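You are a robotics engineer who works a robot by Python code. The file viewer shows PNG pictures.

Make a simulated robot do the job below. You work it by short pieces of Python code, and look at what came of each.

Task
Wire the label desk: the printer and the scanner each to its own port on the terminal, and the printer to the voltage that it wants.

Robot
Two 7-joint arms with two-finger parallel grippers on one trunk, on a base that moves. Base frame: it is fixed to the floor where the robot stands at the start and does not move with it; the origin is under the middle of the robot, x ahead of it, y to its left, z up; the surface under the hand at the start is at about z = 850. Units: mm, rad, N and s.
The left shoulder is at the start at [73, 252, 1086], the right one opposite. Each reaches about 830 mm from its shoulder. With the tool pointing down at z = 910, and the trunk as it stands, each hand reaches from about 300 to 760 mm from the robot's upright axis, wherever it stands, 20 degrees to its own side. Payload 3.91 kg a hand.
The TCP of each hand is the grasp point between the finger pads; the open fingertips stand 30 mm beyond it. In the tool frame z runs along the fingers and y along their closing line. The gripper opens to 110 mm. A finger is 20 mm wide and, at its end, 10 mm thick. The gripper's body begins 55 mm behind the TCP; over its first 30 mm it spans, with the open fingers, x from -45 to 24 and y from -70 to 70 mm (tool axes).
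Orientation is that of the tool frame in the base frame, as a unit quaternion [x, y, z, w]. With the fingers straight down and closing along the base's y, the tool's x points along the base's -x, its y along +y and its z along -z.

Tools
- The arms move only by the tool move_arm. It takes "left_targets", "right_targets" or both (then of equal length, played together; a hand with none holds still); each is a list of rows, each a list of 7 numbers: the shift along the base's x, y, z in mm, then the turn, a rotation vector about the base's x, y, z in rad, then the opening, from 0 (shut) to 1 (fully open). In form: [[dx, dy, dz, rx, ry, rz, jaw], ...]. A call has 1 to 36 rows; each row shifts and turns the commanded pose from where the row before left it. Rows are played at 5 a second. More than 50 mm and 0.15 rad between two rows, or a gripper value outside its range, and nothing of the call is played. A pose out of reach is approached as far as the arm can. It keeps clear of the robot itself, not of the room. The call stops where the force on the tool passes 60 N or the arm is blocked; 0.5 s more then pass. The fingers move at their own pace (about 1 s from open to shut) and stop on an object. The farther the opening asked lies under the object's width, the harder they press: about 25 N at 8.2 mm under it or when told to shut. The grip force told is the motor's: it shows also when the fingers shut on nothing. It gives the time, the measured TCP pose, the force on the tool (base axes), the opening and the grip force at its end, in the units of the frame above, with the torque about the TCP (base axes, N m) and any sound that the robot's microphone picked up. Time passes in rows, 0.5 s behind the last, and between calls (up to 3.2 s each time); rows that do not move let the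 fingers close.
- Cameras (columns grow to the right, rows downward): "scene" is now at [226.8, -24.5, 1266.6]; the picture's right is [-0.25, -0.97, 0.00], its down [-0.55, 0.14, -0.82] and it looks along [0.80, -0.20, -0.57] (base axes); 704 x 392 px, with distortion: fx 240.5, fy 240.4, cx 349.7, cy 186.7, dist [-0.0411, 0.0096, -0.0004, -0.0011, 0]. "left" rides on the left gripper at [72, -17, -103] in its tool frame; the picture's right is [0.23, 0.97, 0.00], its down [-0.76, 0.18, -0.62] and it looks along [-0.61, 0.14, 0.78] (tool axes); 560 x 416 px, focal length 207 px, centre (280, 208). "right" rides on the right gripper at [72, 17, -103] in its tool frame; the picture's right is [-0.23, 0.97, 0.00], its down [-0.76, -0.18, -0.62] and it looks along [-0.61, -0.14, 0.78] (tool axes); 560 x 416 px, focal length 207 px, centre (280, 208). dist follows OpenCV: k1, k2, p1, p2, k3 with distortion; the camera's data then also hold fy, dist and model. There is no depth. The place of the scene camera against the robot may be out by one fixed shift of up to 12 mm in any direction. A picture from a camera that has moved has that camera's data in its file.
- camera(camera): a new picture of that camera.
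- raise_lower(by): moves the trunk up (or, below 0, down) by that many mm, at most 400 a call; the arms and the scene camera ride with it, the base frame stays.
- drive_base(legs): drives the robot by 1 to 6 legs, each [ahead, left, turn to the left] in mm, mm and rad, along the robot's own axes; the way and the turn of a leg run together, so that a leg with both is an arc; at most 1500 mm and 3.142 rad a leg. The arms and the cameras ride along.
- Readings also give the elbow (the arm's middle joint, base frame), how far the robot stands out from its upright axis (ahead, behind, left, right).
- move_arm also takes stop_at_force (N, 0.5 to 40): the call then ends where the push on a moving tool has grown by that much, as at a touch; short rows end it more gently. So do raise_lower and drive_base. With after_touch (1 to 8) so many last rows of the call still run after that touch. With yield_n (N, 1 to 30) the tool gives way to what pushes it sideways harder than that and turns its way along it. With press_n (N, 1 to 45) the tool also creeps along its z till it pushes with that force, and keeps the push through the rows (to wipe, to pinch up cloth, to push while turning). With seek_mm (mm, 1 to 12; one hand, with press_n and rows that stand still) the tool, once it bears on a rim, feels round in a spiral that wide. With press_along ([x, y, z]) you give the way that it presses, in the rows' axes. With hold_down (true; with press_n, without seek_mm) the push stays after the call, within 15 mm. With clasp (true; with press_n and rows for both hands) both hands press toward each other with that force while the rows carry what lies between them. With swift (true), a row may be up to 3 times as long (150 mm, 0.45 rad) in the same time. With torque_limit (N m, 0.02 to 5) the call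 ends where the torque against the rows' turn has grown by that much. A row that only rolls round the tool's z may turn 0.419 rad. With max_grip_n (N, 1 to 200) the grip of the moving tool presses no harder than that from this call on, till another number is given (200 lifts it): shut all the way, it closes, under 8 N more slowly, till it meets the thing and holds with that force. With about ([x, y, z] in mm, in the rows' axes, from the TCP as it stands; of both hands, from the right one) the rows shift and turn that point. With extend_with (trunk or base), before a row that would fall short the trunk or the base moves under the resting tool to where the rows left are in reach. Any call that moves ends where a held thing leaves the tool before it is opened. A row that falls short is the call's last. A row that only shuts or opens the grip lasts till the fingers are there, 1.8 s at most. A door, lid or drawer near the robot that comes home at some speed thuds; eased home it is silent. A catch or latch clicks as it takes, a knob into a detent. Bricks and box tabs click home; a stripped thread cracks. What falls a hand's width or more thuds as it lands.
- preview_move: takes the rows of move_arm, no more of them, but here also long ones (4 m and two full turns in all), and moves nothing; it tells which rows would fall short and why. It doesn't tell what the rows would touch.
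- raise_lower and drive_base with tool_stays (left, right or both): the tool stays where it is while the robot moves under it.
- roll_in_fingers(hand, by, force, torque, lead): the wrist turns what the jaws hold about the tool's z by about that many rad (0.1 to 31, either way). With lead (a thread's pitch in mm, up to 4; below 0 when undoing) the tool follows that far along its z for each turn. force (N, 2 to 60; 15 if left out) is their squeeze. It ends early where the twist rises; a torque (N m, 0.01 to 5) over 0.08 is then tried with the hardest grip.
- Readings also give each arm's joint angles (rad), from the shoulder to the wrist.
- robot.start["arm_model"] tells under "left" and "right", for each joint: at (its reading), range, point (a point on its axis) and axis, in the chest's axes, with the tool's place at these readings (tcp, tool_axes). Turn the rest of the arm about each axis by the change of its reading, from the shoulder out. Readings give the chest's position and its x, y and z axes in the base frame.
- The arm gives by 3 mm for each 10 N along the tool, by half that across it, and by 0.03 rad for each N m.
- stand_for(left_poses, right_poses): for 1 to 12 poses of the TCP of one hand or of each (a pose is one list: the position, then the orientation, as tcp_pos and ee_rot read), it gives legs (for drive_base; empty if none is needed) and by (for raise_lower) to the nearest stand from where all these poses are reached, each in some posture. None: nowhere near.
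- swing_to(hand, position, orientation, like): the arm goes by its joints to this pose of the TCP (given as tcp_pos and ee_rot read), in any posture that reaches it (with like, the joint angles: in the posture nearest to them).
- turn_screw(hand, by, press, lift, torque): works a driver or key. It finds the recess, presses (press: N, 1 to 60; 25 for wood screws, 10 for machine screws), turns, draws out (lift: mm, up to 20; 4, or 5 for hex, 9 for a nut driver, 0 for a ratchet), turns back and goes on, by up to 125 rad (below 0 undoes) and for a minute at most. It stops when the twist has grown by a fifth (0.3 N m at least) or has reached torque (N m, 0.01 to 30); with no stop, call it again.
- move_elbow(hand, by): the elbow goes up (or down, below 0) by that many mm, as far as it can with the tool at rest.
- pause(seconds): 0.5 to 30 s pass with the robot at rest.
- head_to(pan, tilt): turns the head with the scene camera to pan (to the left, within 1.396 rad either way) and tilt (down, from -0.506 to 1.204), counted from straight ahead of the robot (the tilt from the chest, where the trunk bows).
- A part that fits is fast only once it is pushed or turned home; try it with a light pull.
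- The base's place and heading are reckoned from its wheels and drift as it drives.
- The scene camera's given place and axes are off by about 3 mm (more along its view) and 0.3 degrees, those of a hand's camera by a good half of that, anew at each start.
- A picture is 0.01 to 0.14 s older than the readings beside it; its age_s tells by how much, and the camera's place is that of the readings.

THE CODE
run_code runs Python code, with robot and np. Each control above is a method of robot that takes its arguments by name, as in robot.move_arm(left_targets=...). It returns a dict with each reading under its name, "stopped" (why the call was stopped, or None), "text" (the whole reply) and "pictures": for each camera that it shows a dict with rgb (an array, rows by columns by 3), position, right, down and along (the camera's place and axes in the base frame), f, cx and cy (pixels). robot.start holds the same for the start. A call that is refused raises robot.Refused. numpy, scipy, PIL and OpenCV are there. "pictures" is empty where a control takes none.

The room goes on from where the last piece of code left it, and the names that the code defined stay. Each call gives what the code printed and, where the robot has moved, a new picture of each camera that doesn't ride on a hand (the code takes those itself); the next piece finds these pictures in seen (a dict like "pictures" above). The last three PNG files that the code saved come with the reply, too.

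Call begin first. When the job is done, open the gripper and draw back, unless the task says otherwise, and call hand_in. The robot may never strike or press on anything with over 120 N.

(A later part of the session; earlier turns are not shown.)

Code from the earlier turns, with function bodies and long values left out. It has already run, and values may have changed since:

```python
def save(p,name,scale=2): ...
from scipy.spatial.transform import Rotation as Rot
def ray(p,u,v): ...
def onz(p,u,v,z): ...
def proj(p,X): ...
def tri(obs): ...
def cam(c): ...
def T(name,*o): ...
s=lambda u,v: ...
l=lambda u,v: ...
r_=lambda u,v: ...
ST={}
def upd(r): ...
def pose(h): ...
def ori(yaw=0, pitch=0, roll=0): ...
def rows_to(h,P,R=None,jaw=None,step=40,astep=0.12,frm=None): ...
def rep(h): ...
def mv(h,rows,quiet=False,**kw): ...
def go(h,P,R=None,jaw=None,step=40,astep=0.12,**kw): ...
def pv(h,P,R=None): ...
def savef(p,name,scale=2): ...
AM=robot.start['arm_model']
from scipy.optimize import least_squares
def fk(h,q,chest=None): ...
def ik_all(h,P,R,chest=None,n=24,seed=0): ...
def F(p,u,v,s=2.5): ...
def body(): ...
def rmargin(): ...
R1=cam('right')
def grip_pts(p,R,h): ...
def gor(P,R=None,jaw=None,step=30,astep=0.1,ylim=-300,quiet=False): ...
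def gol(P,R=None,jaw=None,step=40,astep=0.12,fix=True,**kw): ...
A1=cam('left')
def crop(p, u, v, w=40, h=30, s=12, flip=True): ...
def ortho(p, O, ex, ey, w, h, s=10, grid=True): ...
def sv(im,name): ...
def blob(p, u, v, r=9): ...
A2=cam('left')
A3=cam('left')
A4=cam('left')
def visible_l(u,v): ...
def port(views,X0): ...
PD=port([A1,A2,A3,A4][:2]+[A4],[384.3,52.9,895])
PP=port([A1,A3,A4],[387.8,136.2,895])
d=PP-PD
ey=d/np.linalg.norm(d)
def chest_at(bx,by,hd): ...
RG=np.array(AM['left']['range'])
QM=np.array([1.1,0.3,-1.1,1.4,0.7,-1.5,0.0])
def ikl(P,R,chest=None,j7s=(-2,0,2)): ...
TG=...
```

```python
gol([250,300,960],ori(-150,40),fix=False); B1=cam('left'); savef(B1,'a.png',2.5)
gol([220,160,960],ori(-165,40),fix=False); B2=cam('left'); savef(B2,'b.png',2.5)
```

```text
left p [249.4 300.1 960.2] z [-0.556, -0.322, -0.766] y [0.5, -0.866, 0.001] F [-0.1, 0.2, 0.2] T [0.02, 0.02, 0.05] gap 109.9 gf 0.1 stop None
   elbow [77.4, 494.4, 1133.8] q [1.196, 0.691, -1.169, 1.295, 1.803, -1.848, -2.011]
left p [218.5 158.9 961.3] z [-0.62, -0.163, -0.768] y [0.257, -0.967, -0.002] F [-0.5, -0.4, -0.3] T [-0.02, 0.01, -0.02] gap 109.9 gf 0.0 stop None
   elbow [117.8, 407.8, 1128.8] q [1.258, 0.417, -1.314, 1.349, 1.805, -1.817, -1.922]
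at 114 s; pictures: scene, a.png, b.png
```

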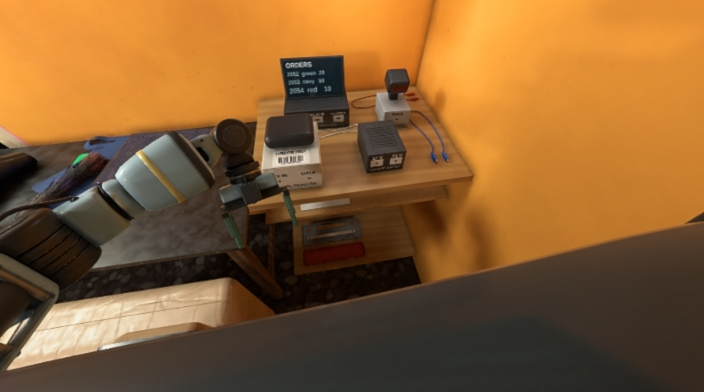

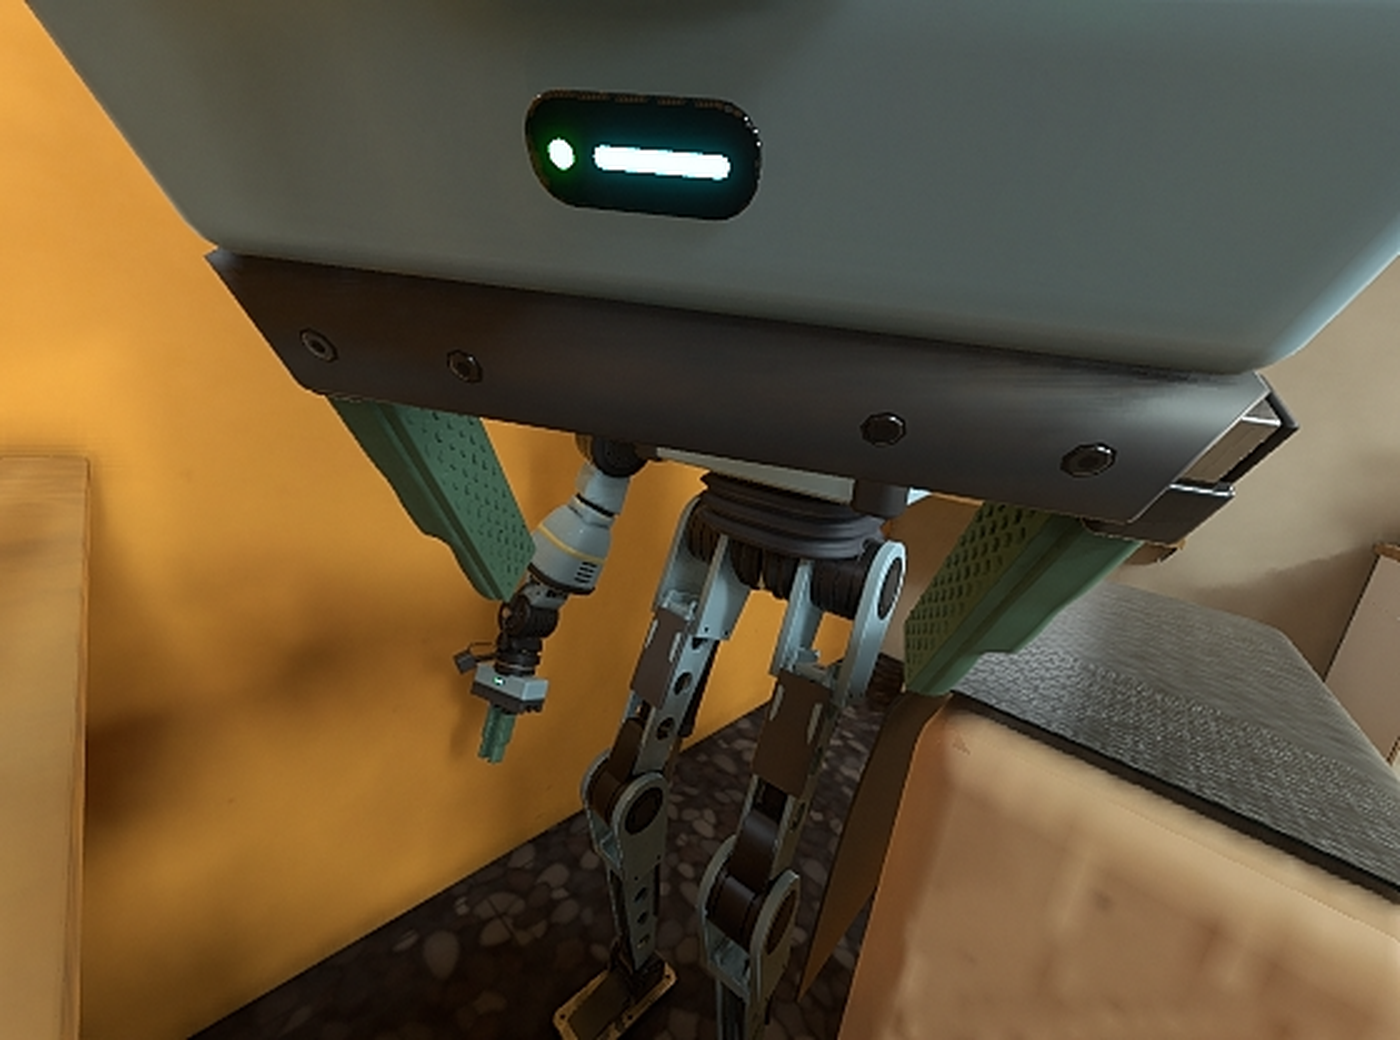

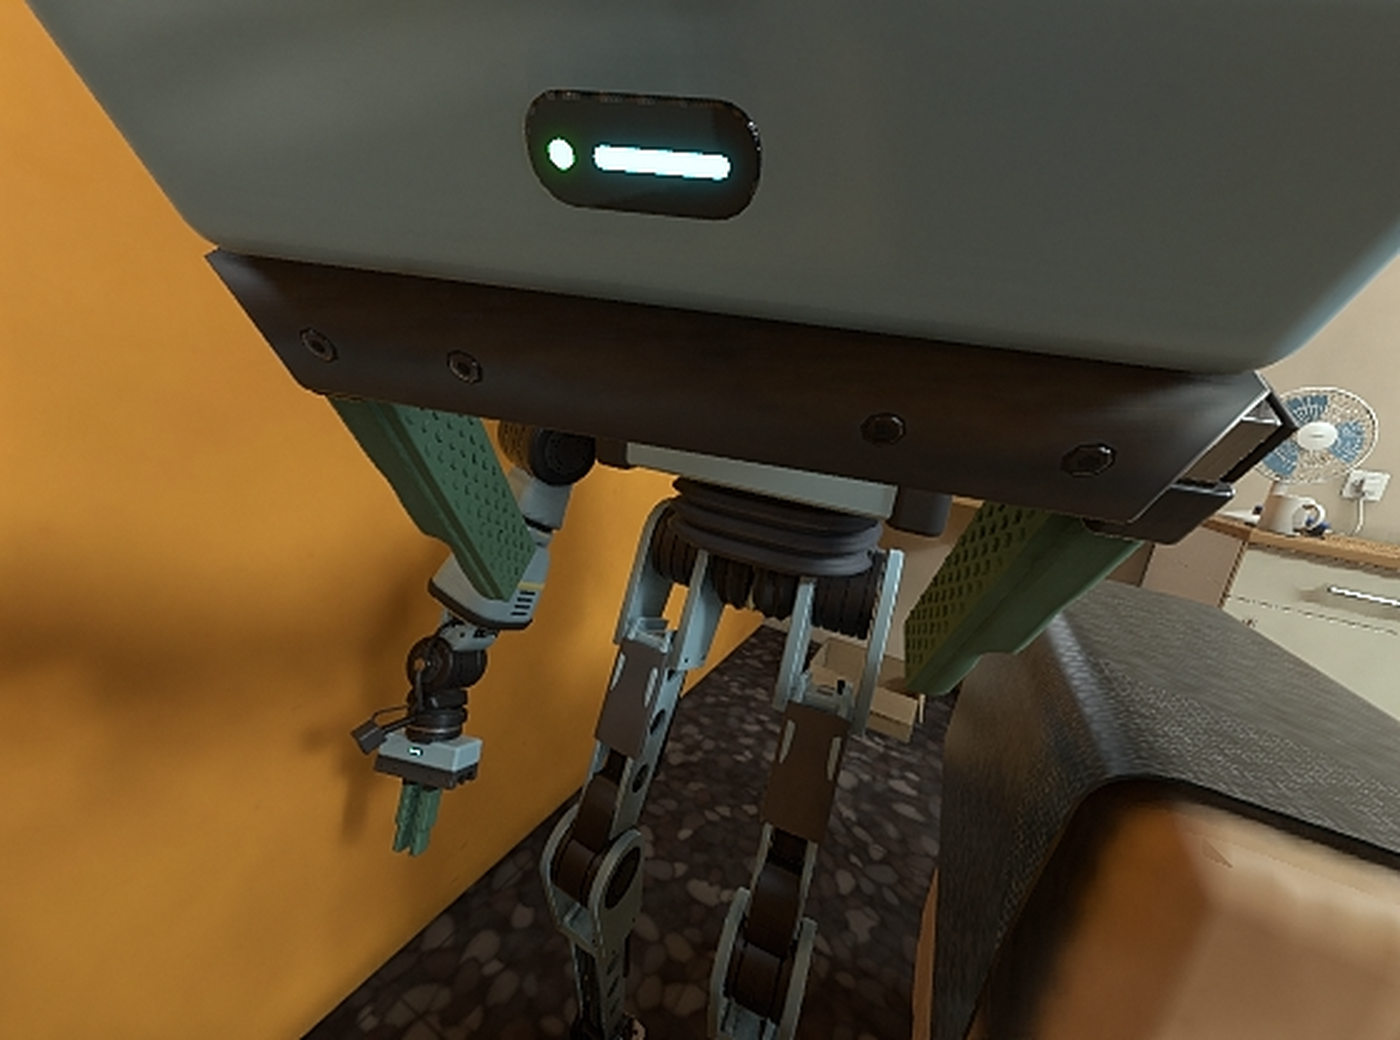

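```python
T('chair top corner',F(B1,948,695),F(B2,1125,778))
T('chair far corner',F(B1,1095,578),F(B2,1095,580))
T('L hip hub',F(B1,888,588),F(B2,893,590))
T('L knee hub',F(B1,775,925),F(B2,808,975))
T('R knee hub',F(B1,645,810),F(B2,620,872))
T('belly L low corner',F(B1,853,503),F(B2,888,517))
T('belly R low corner',F(B1,655,456),F(B2,626,465))
T('L thigh pad top',F(B1,785,674),F(B2,788,703))
T('R fingertips',F(B1,490,763),F(B2,404,855))
T('R cam',F(B1,463,660),F(B2,368,737))
print(onz(*F(B1,300,975),0),onz(*F(B1,560,825),0),onz(*F(B2,330,1015),0),onz(*F(B2,860,730),0))
for uv in[(950,700),(1400,900),(1290,640)]: print([onz(*F(B1,*uv),z) for z in(850,900)])
```

```text
chair top corner [ 26.09 327.93 847.4 ] [[0.7, -1.5], [-0.4, 1.9]]
chair far corner [-292.91  377.45  883.99] [[0.2, -0.5], [-0.1, 0.5]]
L hip hub [-252.58  197.49  824.73] [[-0.5, 1.7], [0.4, -1.9]]
L knee hub [-107.97  207.36  462.91] [[-0.8, 1.7], [0.6, -2.2]]
R knee hub [-143.53  -29.55  420.08] [[-0.0, 0.0], [0.0, -0.1]]
belly L low corner [-134.76  181.73  924.59] [[-0.0, 0.2], [0.1, -0.2]]
belly R low corner [-116.88  -73.48  924.61] [[0.1, -0.2], [-0.1, 0.3]]
L thigh pad top [-186.13  122.41  694.96] [[-0.0, 0.1], [0.0, -0.1]]
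R fingertips [ -46.16 -286.34  386.73] [[0.6, -0.5], [-0.8, 0.8]]
R cam [   8.6  -280.04  591.01] [[0.1, -0.1], [-0.1, 0.1]]
[ 169.37 -444.72    0.  ] [-319.64 -423.43   -0.  ] [ -42.68 -439.66    0.  ] [-1388.5    180.95     0.  ]
[array([ 31.45, 330.71, 850.  ]), array([140.58, 346.45, 900.  ])]
[array([ 34.4 , 495.62, 850.  ]), array([142.52, 454.42, 900.  ])]
[array([-432.18,  543.36,  850.  ]), array([-162.95,  485.67,  900.  ])]
at 114 s; pictures: none, as the robot has not moved
```

```python
for b in [(160,-40,-25),(160,-60,-35),(160,-80,-40)]:
    print(b); c=chest_at(*b)
    for n,(P,R) in TG.items():
        e,m,q=ikl(np.array(P,float),R,c); print('   ',n,round(e,1),round(m,2),np.round(q,2).tolist(),fk('left',q,c)[2][3].round())
p,R=pose('right')
gor(p+[-190,10,-5],Rot.from_euler('y',20,degrees=True)*R)
body()
```

```text
(160, -40, -25)
    whiteA 0.0 0.49 [1.2, 0.3, -1.33, 1.31, 1.09, -1.51, -0.17] [ 561.  127. 1105.]
    whiteC 0.0 0.51 [1.22, 0.33, -1.43, 1.46, 1.12, -1.49, -0.02] [ 566.  134. 1110.]
    tPRN 0.0 0.46 [0.91, 1.02, -1.05, 1.97, 1.14, -1.55, 1.2] [ 518.  367. 1128.]
    tSCN 0.0 0.35 [1.08, 0.59, -1.19, 1.75, 1.07, -1.66, 1.39] [ 559.  228. 1096.]
    scn 0.0 0.41 [1.3, 0.01, -1.41, 1.15, 1.14, -1.54, 1.55] [ 537.   29. 1131.]
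    blue 0.0 0.06 [1.24, -0.35, -1.56, 0.94, 1.12, -1.45, -1.4] [ 456.  -58. 1122.]
    blue2 0.0 0.03 [1.24, -0.37, -1.56, 0.89, 1.09, -1.27, -1.41] [ 450.  -63. 1123.]
    ps 0.0 0.35 [1.2, 0.06, -1.59, 1.85, 1.07, -1.66, 2.21] [ 531.   53. 1095.]
    redloop 0.0 0.66 [1.21, 0.26, -1.25, 0.97, 0.73, -1.16, 0.93] [ 561.  113. 1109.]
    red 54.8 0.04 [1.35, -0.36, -1.57, 0.19, 1.02, -0.73, -0.26] [ 463.  -68. 1152.]
(160, -60, -35)
    whiteA 0.0 0.53 [1.17, 0.61, -1.35, 1.59, 1.13, -1.48, -0.01] [ 609.  134. 1115.]
    whiteC 0.0 0.47 [1.09, 0.6, -1.31, 1.71, 1.07, -1.54, 0.09] [ 600.  138. 1097.]
    tPRN 0.0 0.38 [0.33, 1.24, -0.51, 2.14, 1.13, -1.5, 1.22] [ 525.  368. 1144.]
    tSCN 0.0 0.39 [0.95, 0.87, -1.1, 1.97, 1.1, -1.62, 1.49] [ 591.  233. 1108.]
    scn 0.0 0.35 [1.16, 0.28, -1.24, 1.46, 1.04, -1.66, 1.68] [ 578.   31. 1096.]
    blue 0.0 0.33 [1.17, -0.07, -1.44, 1.28, 1.02, -1.56, -1.22] [ 512.  -65. 1093.]
    blue2 0.0 0.32 [1.2, -0.08, -1.49, 1.24, 1.0, -1.36, -1.21] [ 512.  -71. 1101.]
    ps 0.1 0.27 [1.11, 0.25, -1.51, 2.04, 1.01, -1.73, 2.33] [ 563.   29. 1074.]
    redloop 0.0 0.74 [1.05, 0.58, -1.1, 1.32, 0.67, -1.27, 1.04] [ 597.  135. 1091.]
    red 5.5 0.16 [1.34, -0.21, -1.47, 0.19, 0.97, -0.79, -0.25] [ 497. -111. 1147.]
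(160, -80, -40)
    whiteA 0.0 0.53 [1.08, 0.78, -1.28, 1.74, 1.12, -1.48, 0.04] [ 625.  135. 1115.]
    whiteC 0.0 0.49 [1.03, 0.77, -1.27, 1.85, 1.07, -1.52, 0.15] [ 619.  137. 1104.]
    tPRN 0.0 0.3 [0.7, 1.58, -1.1, 2.21, 1.23, -1.14, 1.32] [ 557.  347. 1244.]
    tSCN 0.0 0.43 [0.85, 1.05, -1.04, 2.09, 1.12, -1.56, 1.54] [ 605.  233. 1126.]
    scn 0.0 0.35 [1.13, 0.45, -1.23, 1.64, 1.06, -1.66, 1.77] [ 606.   29. 1096.]
    blue 0.0 0.44 [1.16, 0.09, -1.45, 1.47, 1.03, -1.57, -1.1] [ 546.  -76. 1088.]
    blue2 0.0 0.48 [1.16, 0.08, -1.45, 1.44, 0.94, -1.41, -1.11] [ 542.  -80. 1087.]
    ps 0.1 0.31 [1.13, 0.37, -1.56, 2.16, 1.02, -1.7, 2.45] [ 590.    5. 1084.]
    redloop 0.0 0.72 [0.95, 0.76, -1.02, 1.48, 0.67, -1.29, 1.09] [ 612.  142. 1091.]
    red 0.0 0.57 [1.26, 0.16, -1.34, 0.79, 0.7, -1.0, 0.02] [ 573.  -67. 1119.]
[-226.8, -252.7, 454.1] elbow [-270.4, -223.4, 938.7] margin 128 worst 125 q [-0.267, 0.03, 0.328, 0.677, -2.405, 0.468, -1.117]
chest [-186.3, 51.4, 1259.5] [0.9906, -0.0002, -0.1368] base [-171.6, 53.1, -0.0] out [573.0, 280.0, 437.0, 390.0] travel [-511.0, 3.0] 
 elbows [121.9, 413.1, 1129.9] [-270.4, -223.4, 938.7] 
 qL [1.258, 0.419, -1.312, 1.353, 1.805, -1.817, -1.92] 
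 qR [-0.267, 0.03, 0.328, 0.677, -2.405, 0.468, -1.117]
at 118 s; pictures: scene
```

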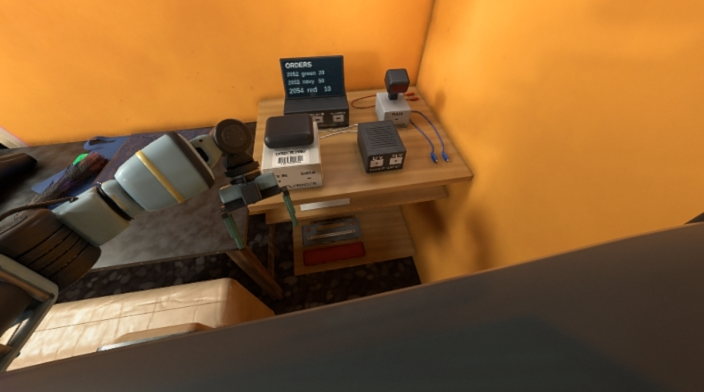

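```python
gol([260,180,1000],ori(-80,10),fix=False)
gol([270,200,1120],ori(0,20),fix=False)
def drive_to(x,y,hd=None,**kw):
    bx,by,h=ST['robot x, y, heading']; d=np.array([x-bx,y-by]); c,s_=np.cos(h),np.sin(h)
    r=upd(robot.drive_base(legs=[[float(c*d[0]+s_*d[1]),float(-s_*d[0]+c*d[1]),0.0]],**kw)); print('drive',r['stopped'],ST['robot x, y, heading']); return r
def turn_to(hd,**kw):
    r=upd(robot.drive_base(legs=[[0,0,float(np.radians(hd)-ST['robot x, y, heading'][2])]],**kw)); print('turn',r['stopped'],ST['robot x, y, heading']); return r
r=drive_to(60,5)
if not r['stopped']: r=turn_to(-37)
if not r['stopped']: r=drive_to(155,-68)
upd(robot.head_to(pan=0.3,tilt=0.95))
body(); rep('left')
```

```text
left p [ 261.6  179.7 1000.3] z [0.036, -0.176, -0.984] y [0.985, 0.172, 0.006] F [0.5, -0.1, 0.2] T [-0.02, 0.01, -0.01] gap 109.9 gf 0.1 stop None
   elbow [101.1, 477.7, 1165.8] q [1.349, 0.648, -1.33, 1.833, 1.347, -1.487, -0.26]
left p [ 270.8  200.8 1117.5] z [0.337, -0.003, -0.941] y [-0.003, 1.0, -0.005] F [-0.2, 0.0, 0.0] T [-0.04, 0.01, -0.02] gap 109.9 gf 0.1 stop None
   elbow [113.5, 482.1, 1207.8] q [1.487, 0.648, -1.185, 2.033, 1.182, -1.777, 1.262]
drive None [54.8, -0.6, -0.003]
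turn None [53.0, 0.5, -0.633]
drive stopped in leg 1: the robot was blocked (the scanner: something stands in the base's way); the commanded pose is now the measured one [112.7, -42.7, -0.636]
chest [102.8, -31.6, 1259.8] [0.7983, -0.5868, -0.1356] base [112.7, -42.7, -0.636] out [466.0, 280.0, 503.0, 390.0] travel [-511.0, 3.0] 
 elbows [600.8, 135.2, 1207.8] [-123.9, -201.8, 938.8] 
 qL [1.489, 0.646, -1.185, 2.032, 1.182, -1.777, 1.258] 
 qR [-0.265, 0.03, 0.328, 0.672, -2.403, 0.466, -1.119]
left p [ 559.7 -181.4 1118.5] z [0.27, -0.203, -0.941] y [0.593, 0.805, -0.003] F [0.4, 0.4, -0.1] T [-0.02, 0.0, 0.0] gap 109.9 gf 0.1 stop None
at 134 s; pictures: scene
```

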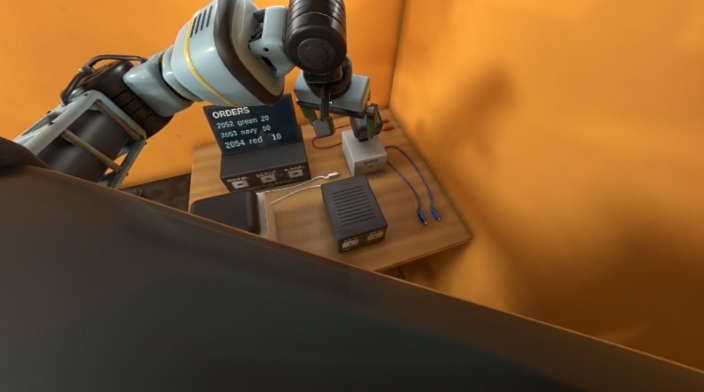

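```python
for b in [(112,-43,-36.4),(105,-100,-36.4),(105,-90,-45)]:
    print(b); c=chest_at(*b)
    for n,(P,R) in TG.items():
        e,m,q=ikl(np.array(P,float),R,c); print('   ',n,round(e,1),round(m,2),np.round(q,2).tolist(),fk('left',q,c)[2][3].round())
C0=cam('left'); savef(C0,'a.png',2.5)
```

```text
(112, -43, -36.4)
    whiteA 0.0 0.55 [1.2, 0.58, -1.33, 1.39, 1.17, -1.45, -0.15] [ 567.  126. 1121.]
    whiteC 0.0 0.54 [1.18, 0.6, -1.36, 1.54, 1.15, -1.47, -0.02] [ 566.  134. 1117.]
    tPRN 0.0 0.54 [0.74, 1.29, -0.93, 1.98, 1.23, -1.39, 1.18] [ 514.  359. 1172.]
    tSCN 0.0 0.42 [1.01, 0.85, -1.1, 1.8, 1.13, -1.59, 1.38] [ 557.  228. 1115.]
    scn 0.0 0.37 [1.18, 0.26, -1.17, 1.28, 1.01, -1.64, 1.53] [ 532.   29. 1102.]
    blue 0.0 0.35 [1.26, -0.05, -1.5, 1.13, 1.13, -1.47, -1.32] [ 478.  -60. 1118.]
    blue2 0.0 0.33 [1.23, -0.07, -1.45, 1.09, 1.04, -1.32, -1.35] [ 470.  -63. 1110.]
    ps 0.0 0.35 [1.17, 0.32, -1.5, 1.95, 1.07, -1.66, 2.23] [ 536.   50. 1095.]
    redloop 0.0 0.82 [1.11, 0.5, -1.07, 1.05, 0.7, -1.19, 0.9] [ 556.  111. 1100.]
    red 37.9 0.15 [1.36, -0.15, -1.5, 0.19, 1.05, -0.74, -0.3] [ 465.  -90. 1150.]
(105, -100, -36.4)
    whiteA 0.0 0.59 [1.18, 0.74, -1.35, 1.54, 1.2, -1.42, -0.16] [ 565.  124. 1131.]
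    whiteC 0.0 0.55 [1.13, 0.76, -1.33, 1.68, 1.15, -1.45, -0.04] [ 560.  132. 1121.]
    tPRN 0.0 0.53 [0.75, 1.46, -1.03, 1.98, 1.32, -1.24, 1.08] [ 490.  333. 1216.]
    tSCN 0.0 0.47 [0.93, 1.01, -1.05, 1.89, 1.16, -1.54, 1.32] [ 539.  223. 1130.]
    scn 0.0 0.35 [1.13, 0.43, -1.16, 1.49, 1.04, -1.66, 1.56] [ 542.   30. 1097.]
    blue 0.0 0.47 [1.19, 0.14, -1.45, 1.42, 1.07, -1.54, -1.25] [ 502.  -63. 1098.]
    blue2 0.0 0.52 [1.2, 0.12, -1.46, 1.39, 1.02, -1.36, -1.25] [ 500.  -68. 1099.]
    ps 0.0 0.35 [1.15, 0.48, -1.51, 2.14, 1.05, -1.66, 2.26] [ 544.   44. 1096.]
    redloop 0.0 0.82 [1.04, 0.65, -1.02, 1.2, 0.72, -1.19, 0.88] [ 550.  108. 1097.]
    red 4.4 0.16 [1.35, -0.08, -1.45, 0.19, 1.06, -0.75, -0.39] [ 473. -132. 1147.]
(105, -90, -45)
    whiteA 0.0 0.63 [1.13, 0.94, -1.33, 1.67, 1.21, -1.38, -0.05] [ 596.  127. 1143.]
    whiteC 0.0 0.6 [1.07, 0.94, -1.31, 1.8, 1.16, -1.41, 0.06] [ 591.  132. 1134.]
    tPRN 0.0 0.43 [-0.14, 1.87, -0.48, 2.08, 1.46, -0.77, 1.22] [ 547.  277. 1331.]
    tSCN 0.0 0.51 [0.78, 1.21, -0.96, 2.01, 1.19, -1.45, 1.42] [ 569.  227. 1155.]
    scn 0.0 0.37 [1.09, 0.61, -1.14, 1.63, 1.08, -1.64, 1.67] [ 576.   32. 1101.]
    blue 0.0 0.43 [1.14, 0.28, -1.37, 1.53, 1.03, -1.58, -1.16] [ 528.  -70. 1087.]
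    blue2 0.0 0.61 [1.15, 0.27, -1.38, 1.51, 0.97, -1.4, -1.16] [ 526.  -74. 1088.]
    ps 0.0 0.3 [1.11, 0.59, -1.49, 2.22, 1.03, -1.66, 2.37] [ 571.   24. 1096.]
    redloop 0.0 0.78 [0.87, 0.84, -0.86, 1.37, 0.7, -1.23, 0.96] [ 573.  123. 1093.]
    red 0.0 0.69 [1.27, 0.29, -1.31, 0.73, 0.78, -0.94, -0.08] [ 544.  -81. 1125.]
at 134 s; pictures: a.png
```

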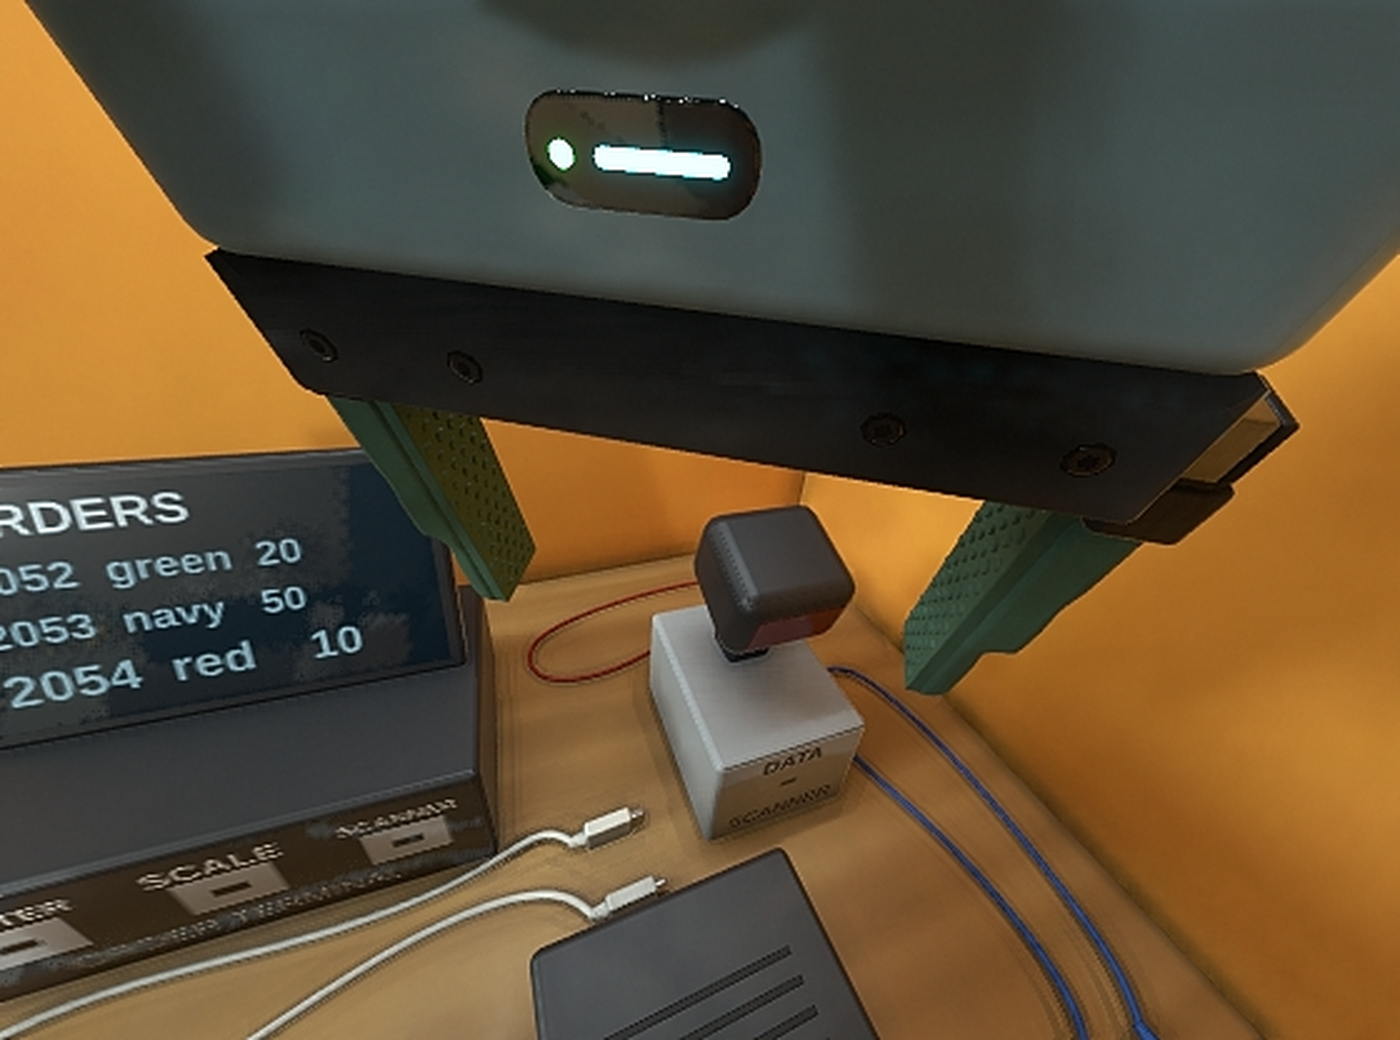

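```python
gol([600,-140,1100],ori(-90,0)); C1=cam('left')
gol([620,-140,990],ori(-90,0)); C2=cam('left')
gol([630,-170,960],ori(-90,0),jaw=0.45); C3=cam('left')
savef(C1,'a.png',2.5);savef(C2,'b.png',2.5);savef(C3,'c.png',2.5)
```

```text
left p [ 601.  -139.4 1098.1] z [-0.006, 0.008, -1.0] y [1.0, 0.009, -0.006] F [0.5, 0.0, 0.3] T [0.01, 0.02, 0.03] gap 109.9 gf 0.1 stop None
   elbow [599.2, 160.7, 1222.2] q [1.536, 0.717, -1.251, 1.778, 1.492, -1.806, 0.105]
left p [ 619.  -140.4  989.2] z [-0.007, 0.001, -1.0] y [1.0, 0.003, -0.007] F [0.1, 0.5, -0.3] T [0.01, -0.02, 0.0] gap 109.9 gf 0.0 stop None
   elbow [592.3, 168.4, 1174.6] q [1.381, 0.721, -1.347, 1.693, 1.335, -1.606, 0.005]
left p [ 630.8 -169.9  959.7] z [0.001, 0.007, -1.0] y [1.0, 0.003, 0.001] F [0.7, -0.5, 0.3] T [-0.01, -0.01, 0.0] gap 49.5 gf 0.2 stop None
   elbow [586.5, 134.7, 1166.0] q [1.356, 0.618, -1.372, 1.536, 1.285, -1.559, -0.044]
at 141 s; pictures: scene, a.png, b.png, c.png
```

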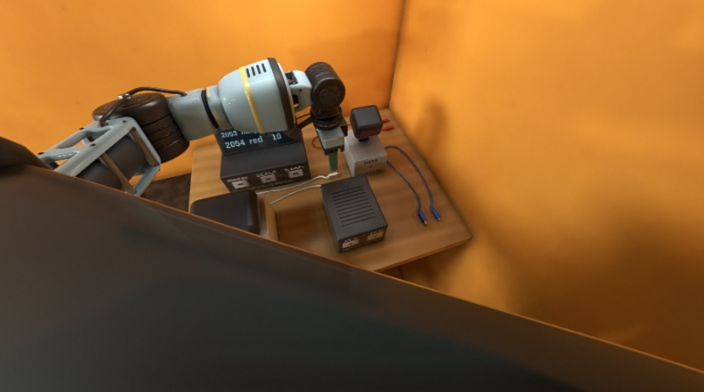

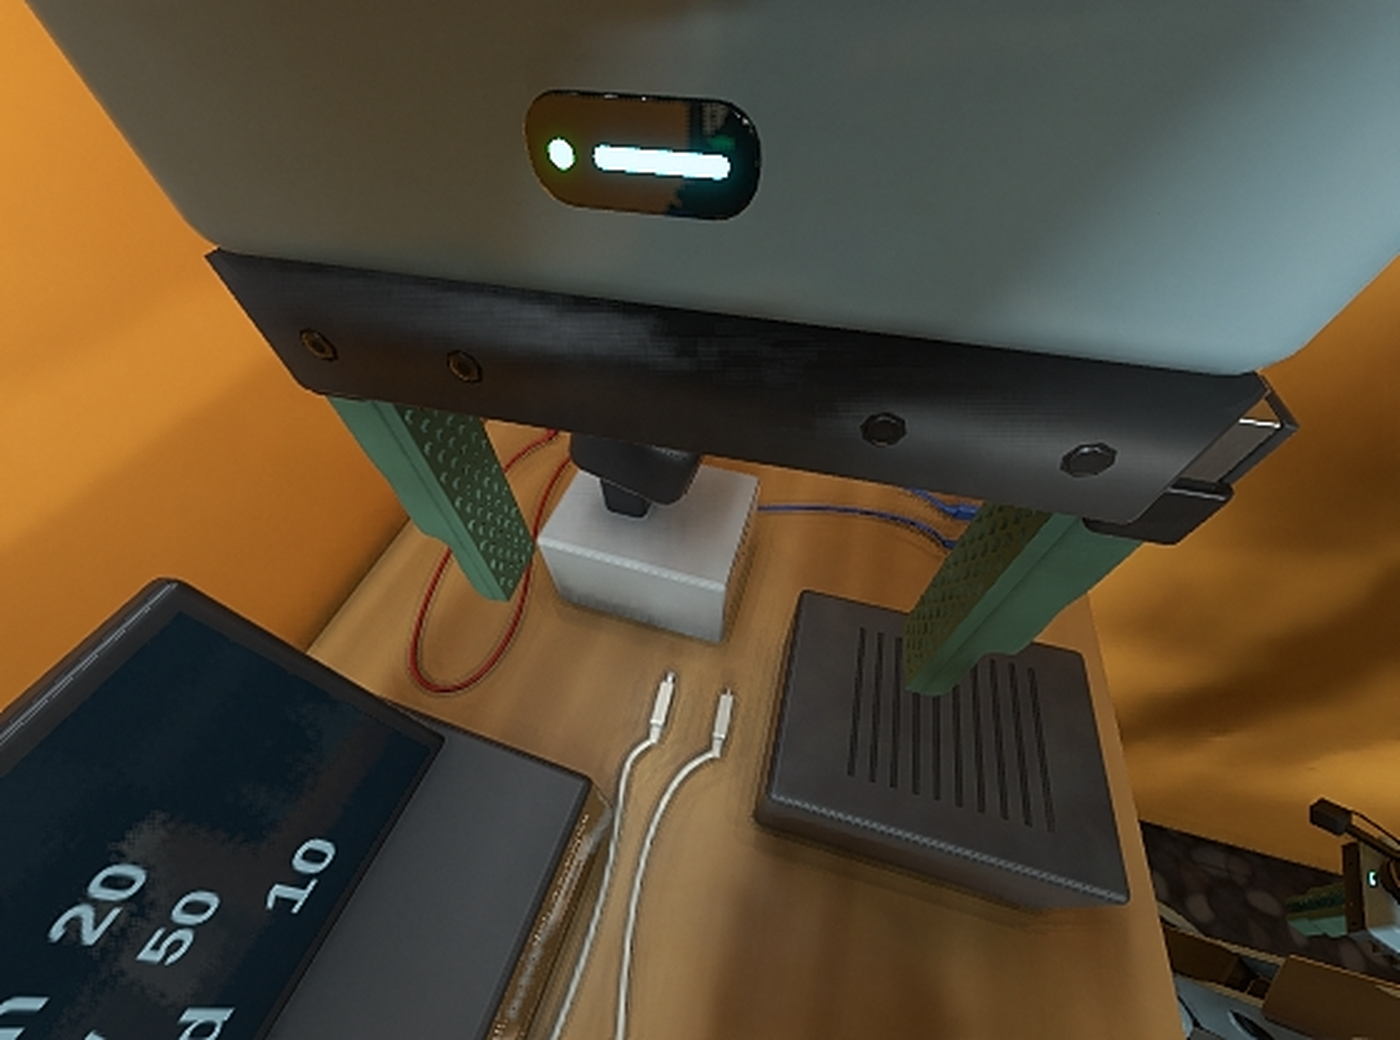

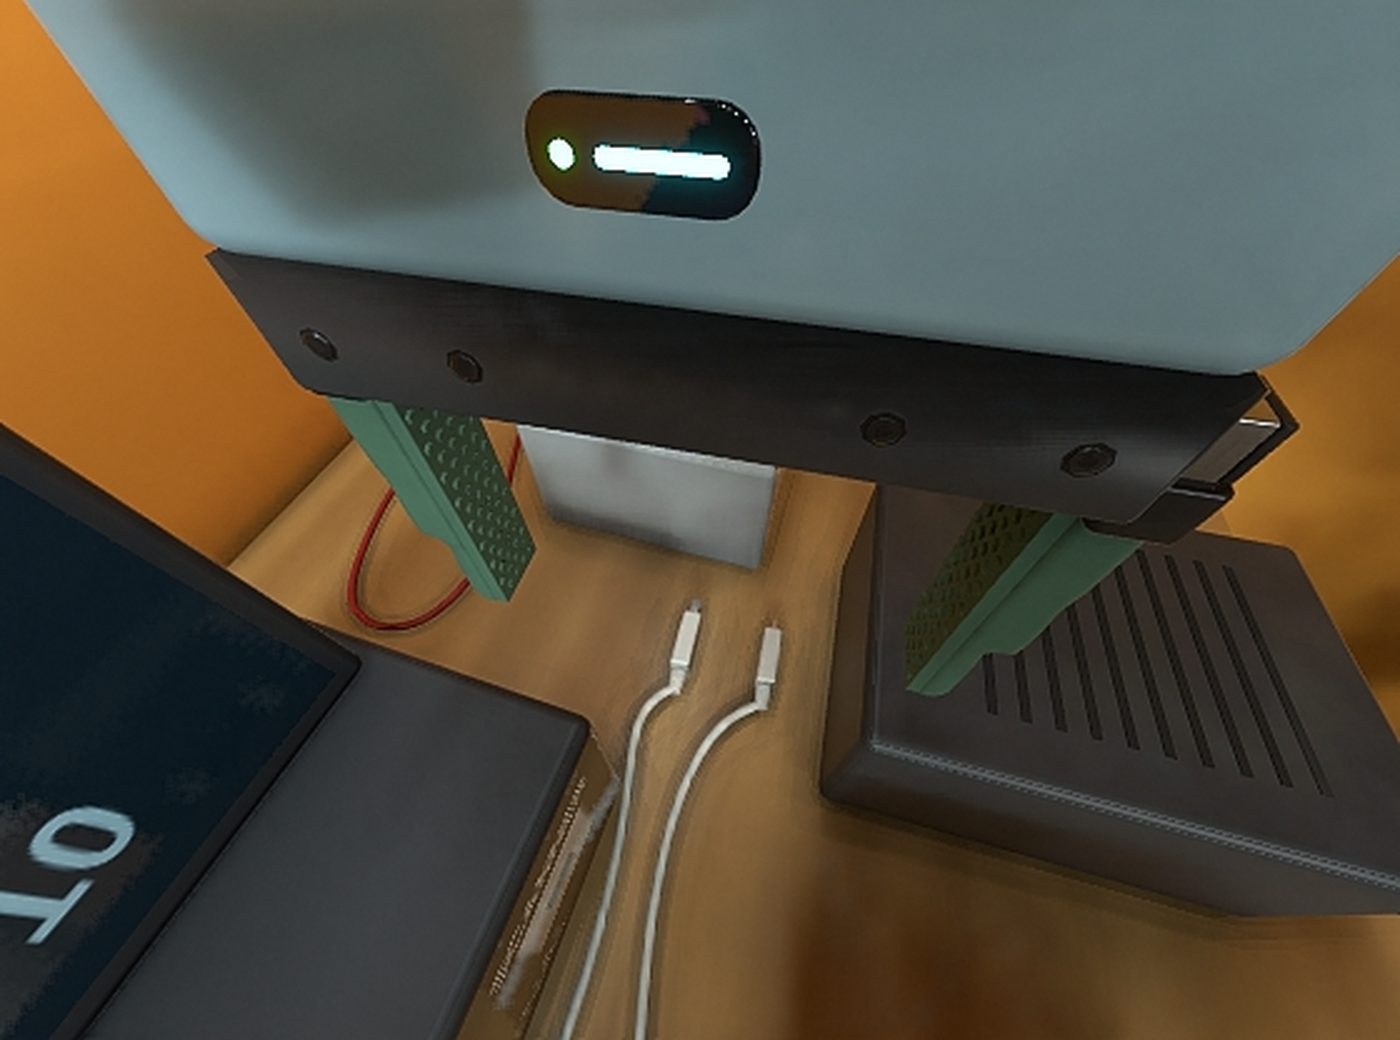

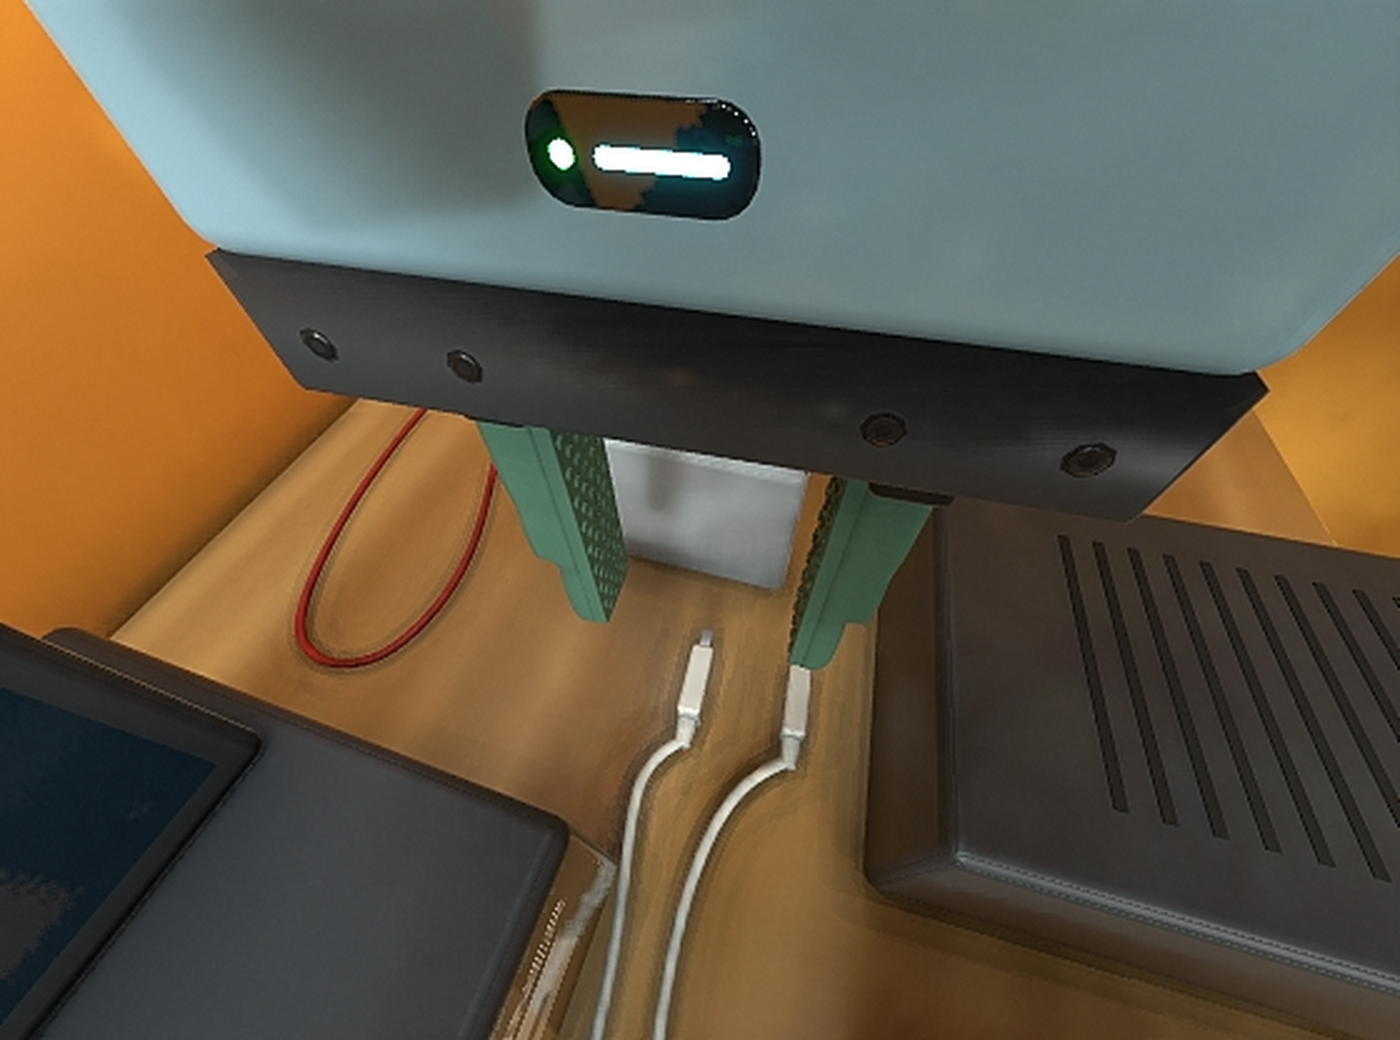

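```python
def cF(p,u,v,w=40,h=30,s=8):
    _,a,b=F(p,u,v); return crop(p,a,b,w,h,s)
sv(np.vstack([np.hstack([cF(C3,745,700),cF(C2,725,660)]),np.hstack([cF(C0,620,860),cF(R1,840,745)])]),'a.png')
T('PS top BL',F(C3,958,858),F(C2,875,745),F(C1,772,797),F(C0,535,958))
T('PS top BR',F(C1,803,592),F(C0,780,850))
T('PS bottom BL',F(C3,866,880),F(C2,822,790))
T('PS top FL',F(C1,1127,897),F(C2,1480,905))
T('term top FR',F(C3,565,825),F(C2,587,720),F(C1,588,778),F(C0,476,770))
T('term bot FR',F(C3,615,862),F(C2,620,782),F(C0,497,852))
T('screen bot R',F(C3,260,738),F(C2,361,660),F(C1,443,738),F(C0,465,665))
T('screen top R',F(C1,172,583),F(C0,440,447))
T('scanner top FL',F(C1,727,588),F(C0,721,768),F(C3,808,478))
T('scanner bot FL',F(C1,720,641),F(C0,711,839),F(C3,780,588),F(C2,757,569))
T('scanner top BL',F(C1,539,541),F(C0,652,619))
T('scanner top FR',F(C1,757,478),F(C0,864,726))
T('head low FL',F(C1,680,502),F(C0,742,650))
T('A tip',F(C3,707,633),F(C2,696,602),F(C0,638,810))
T('C tip',F(C2,774,620),F(C0,665,880),F(C1,728,690))
T('A rear',F(C3,686,742),F(C2,676,690),F(C0,572,840))
T('C rear',F(C3,790,765),F(C2,762,707),F(C0,592,915))
```

```text
PS top BL [ 559.64 -123.36  925.22] [[-0.8, 2.2], [2.2, 0.3], [-0.5, 1.1], [2.3, -2.2]]
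PS top BR [ 558.81 -241.19  921.82] [[0.2, 0.9], [0.6, -1.1]]
PS bottom BL [ 563.13 -121.52  859.96] [[-1.9, 0.7], [1.5, -0.6]]
PS top FL [ 407.72 -118.79  929.23] [[-0.3, -0.8], [0.9, 1.2]]
term top FR [ 646.96 -108.71  931.81] [[-2.4, 2.2], [2.2, 0.7], [-0.0, 0.7], [1.6, -1.4]]
term bot FR [ 646.63 -108.91  848.13] [[-1.7, 1.9], [1.6, 1.0], [1.4, -1.3]]
screen bot R [ 723.15 -108.54  933.67] [[-6.6, 0.1], [1.4, -0.5], [0.3, 0.9], [1.1, 0.7]]
screen top R [ 776.88 -115.13 1053.  ] [[0.5, 3.6], [1.5, -1.6]]
scanner top FL [ 605.05 -230.36  926.71] [[0.3, 1.2], [0.8, -1.3], [-0.1, 0.1]]
scanner bot FL [ 606.05 -232.7   844.96] [[-0.2, 0.8], [1.1, -2.0], [0.1, 0.2], [0.9, 0.9]]
scanner top BL [ 733.26 -237.05  921.81] [[0.1, 0.3], [0.1, -0.2]]
scanner top FR [ 602.54 -330.58  919.3 ] [[0.1, 0.5], [0.3, -0.5]]
head low FL [ 640.02 -254.51  972.92] [[0.3, 2.2], [1.3, -2.0]]
A tip [ 633.   -194.05  861.63] [[-1.0, 0.6], [1.2, 0.4], [0.4, -0.8]]
C tip [ 592.32 -195.66  855.63] [[0.9, -0.2], [1.3, -1.4], [-0.5, 1.6]]
A rear [ 632.14 -151.01  856.32] [[-0.5, 1.4], [1.2, 1.4], [1.3, -1.9]]
C rear [ 591.8  -153.06  853.03] [[-0.6, 1.7], [1.2, 0.9], [1.3, -1.9]]
at 141 s; pictures: a.png
```

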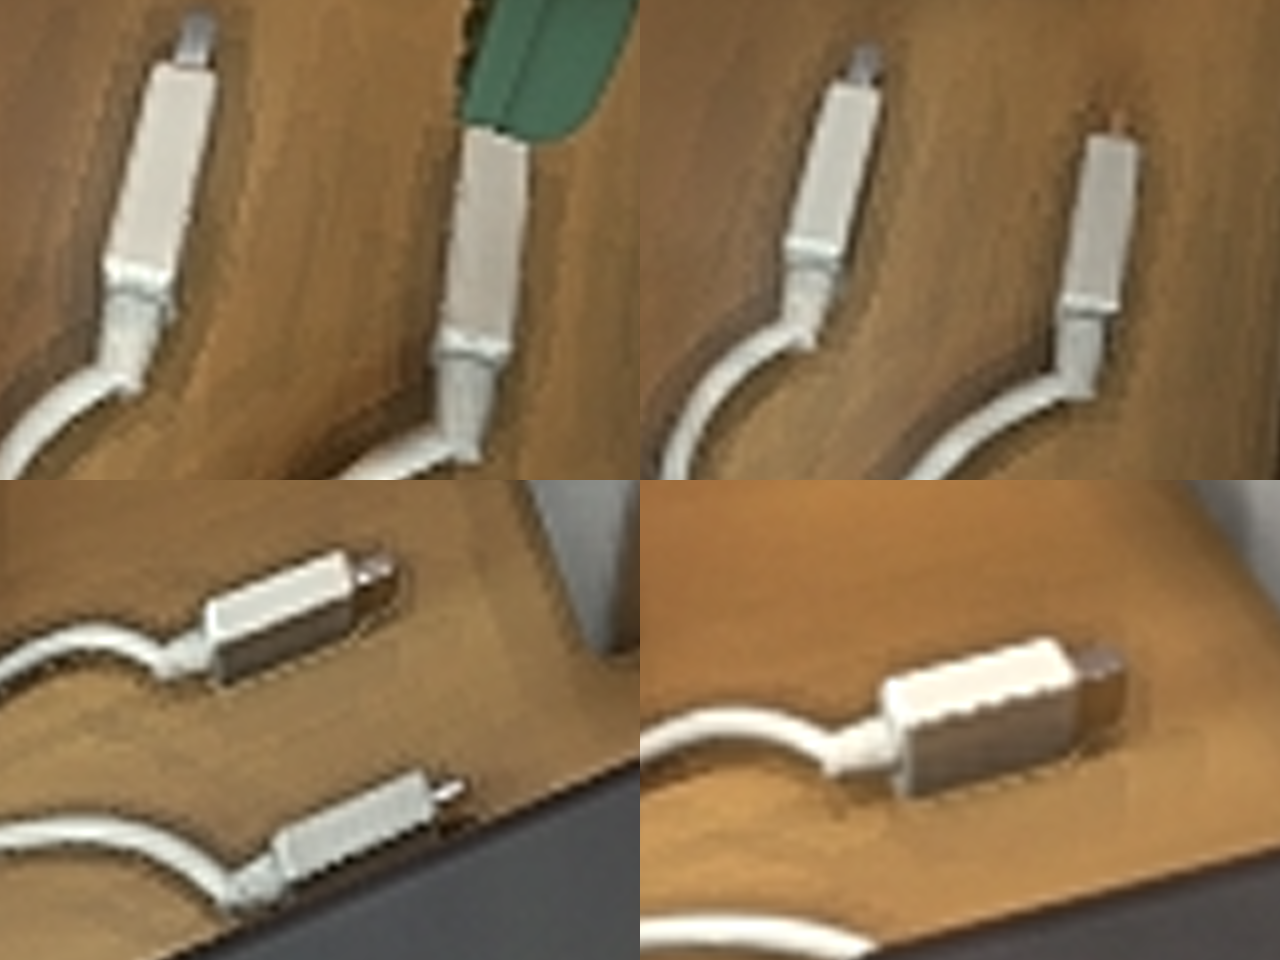

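```python
gol([560,-170,1060],ori(-90,0),jaw=1,fix=False)
gol([480,-280,1060],ori(-120,0),fix=False); C4=cam('left')
gol([450,-350,970],ori(-130,0)); C5=cam('left')
savef(C4,'a.png',2.5);savef(C5,'b.png',2.5)
```

```text
left p [ 562.6 -169.6 1061.3] z [0.004, -0.001, -1.0] y [1.0, 0.001, 0.004] F [-0.1, -0.4, 0.2] T [0.04, -0.04, -0.03] gap 109.9 gf 0.1 stop None
   elbow [597.3, 134.5, 1198.5] q [1.478, 0.634, -1.292, 1.824, 1.421, -1.751, 0.215]
left p [ 477.9 -279.3 1059.5] z [-0.003, 0.001, -1.0] y [0.862, -0.506, -0.003] F [-0.5, -1.3, -0.3] T [-0.02, -0.03, 0.01] gap 109.9 gf 0.1 stop None
   elbow [559.9, 15.9, 1199.7] q [1.513, 0.258, -1.349, 1.611, 1.391, -1.745, -0.152]
left p [ 450.2 -349.8  970.3] z [-0.002, -0.001, -1.0] y [0.77, -0.639, -0.001] F [0.6, 0.2, -0.3] T [-0.02, 0.05, 0.01] gap 109.9 gf 0.0 stop None
   elbow [510.7, -45.6, 1168.1] q [1.422, 0.024, -1.47, 1.276, 1.276, -1.574, -0.393]
at 144 s; pictures: scene, a.png, b.png
```

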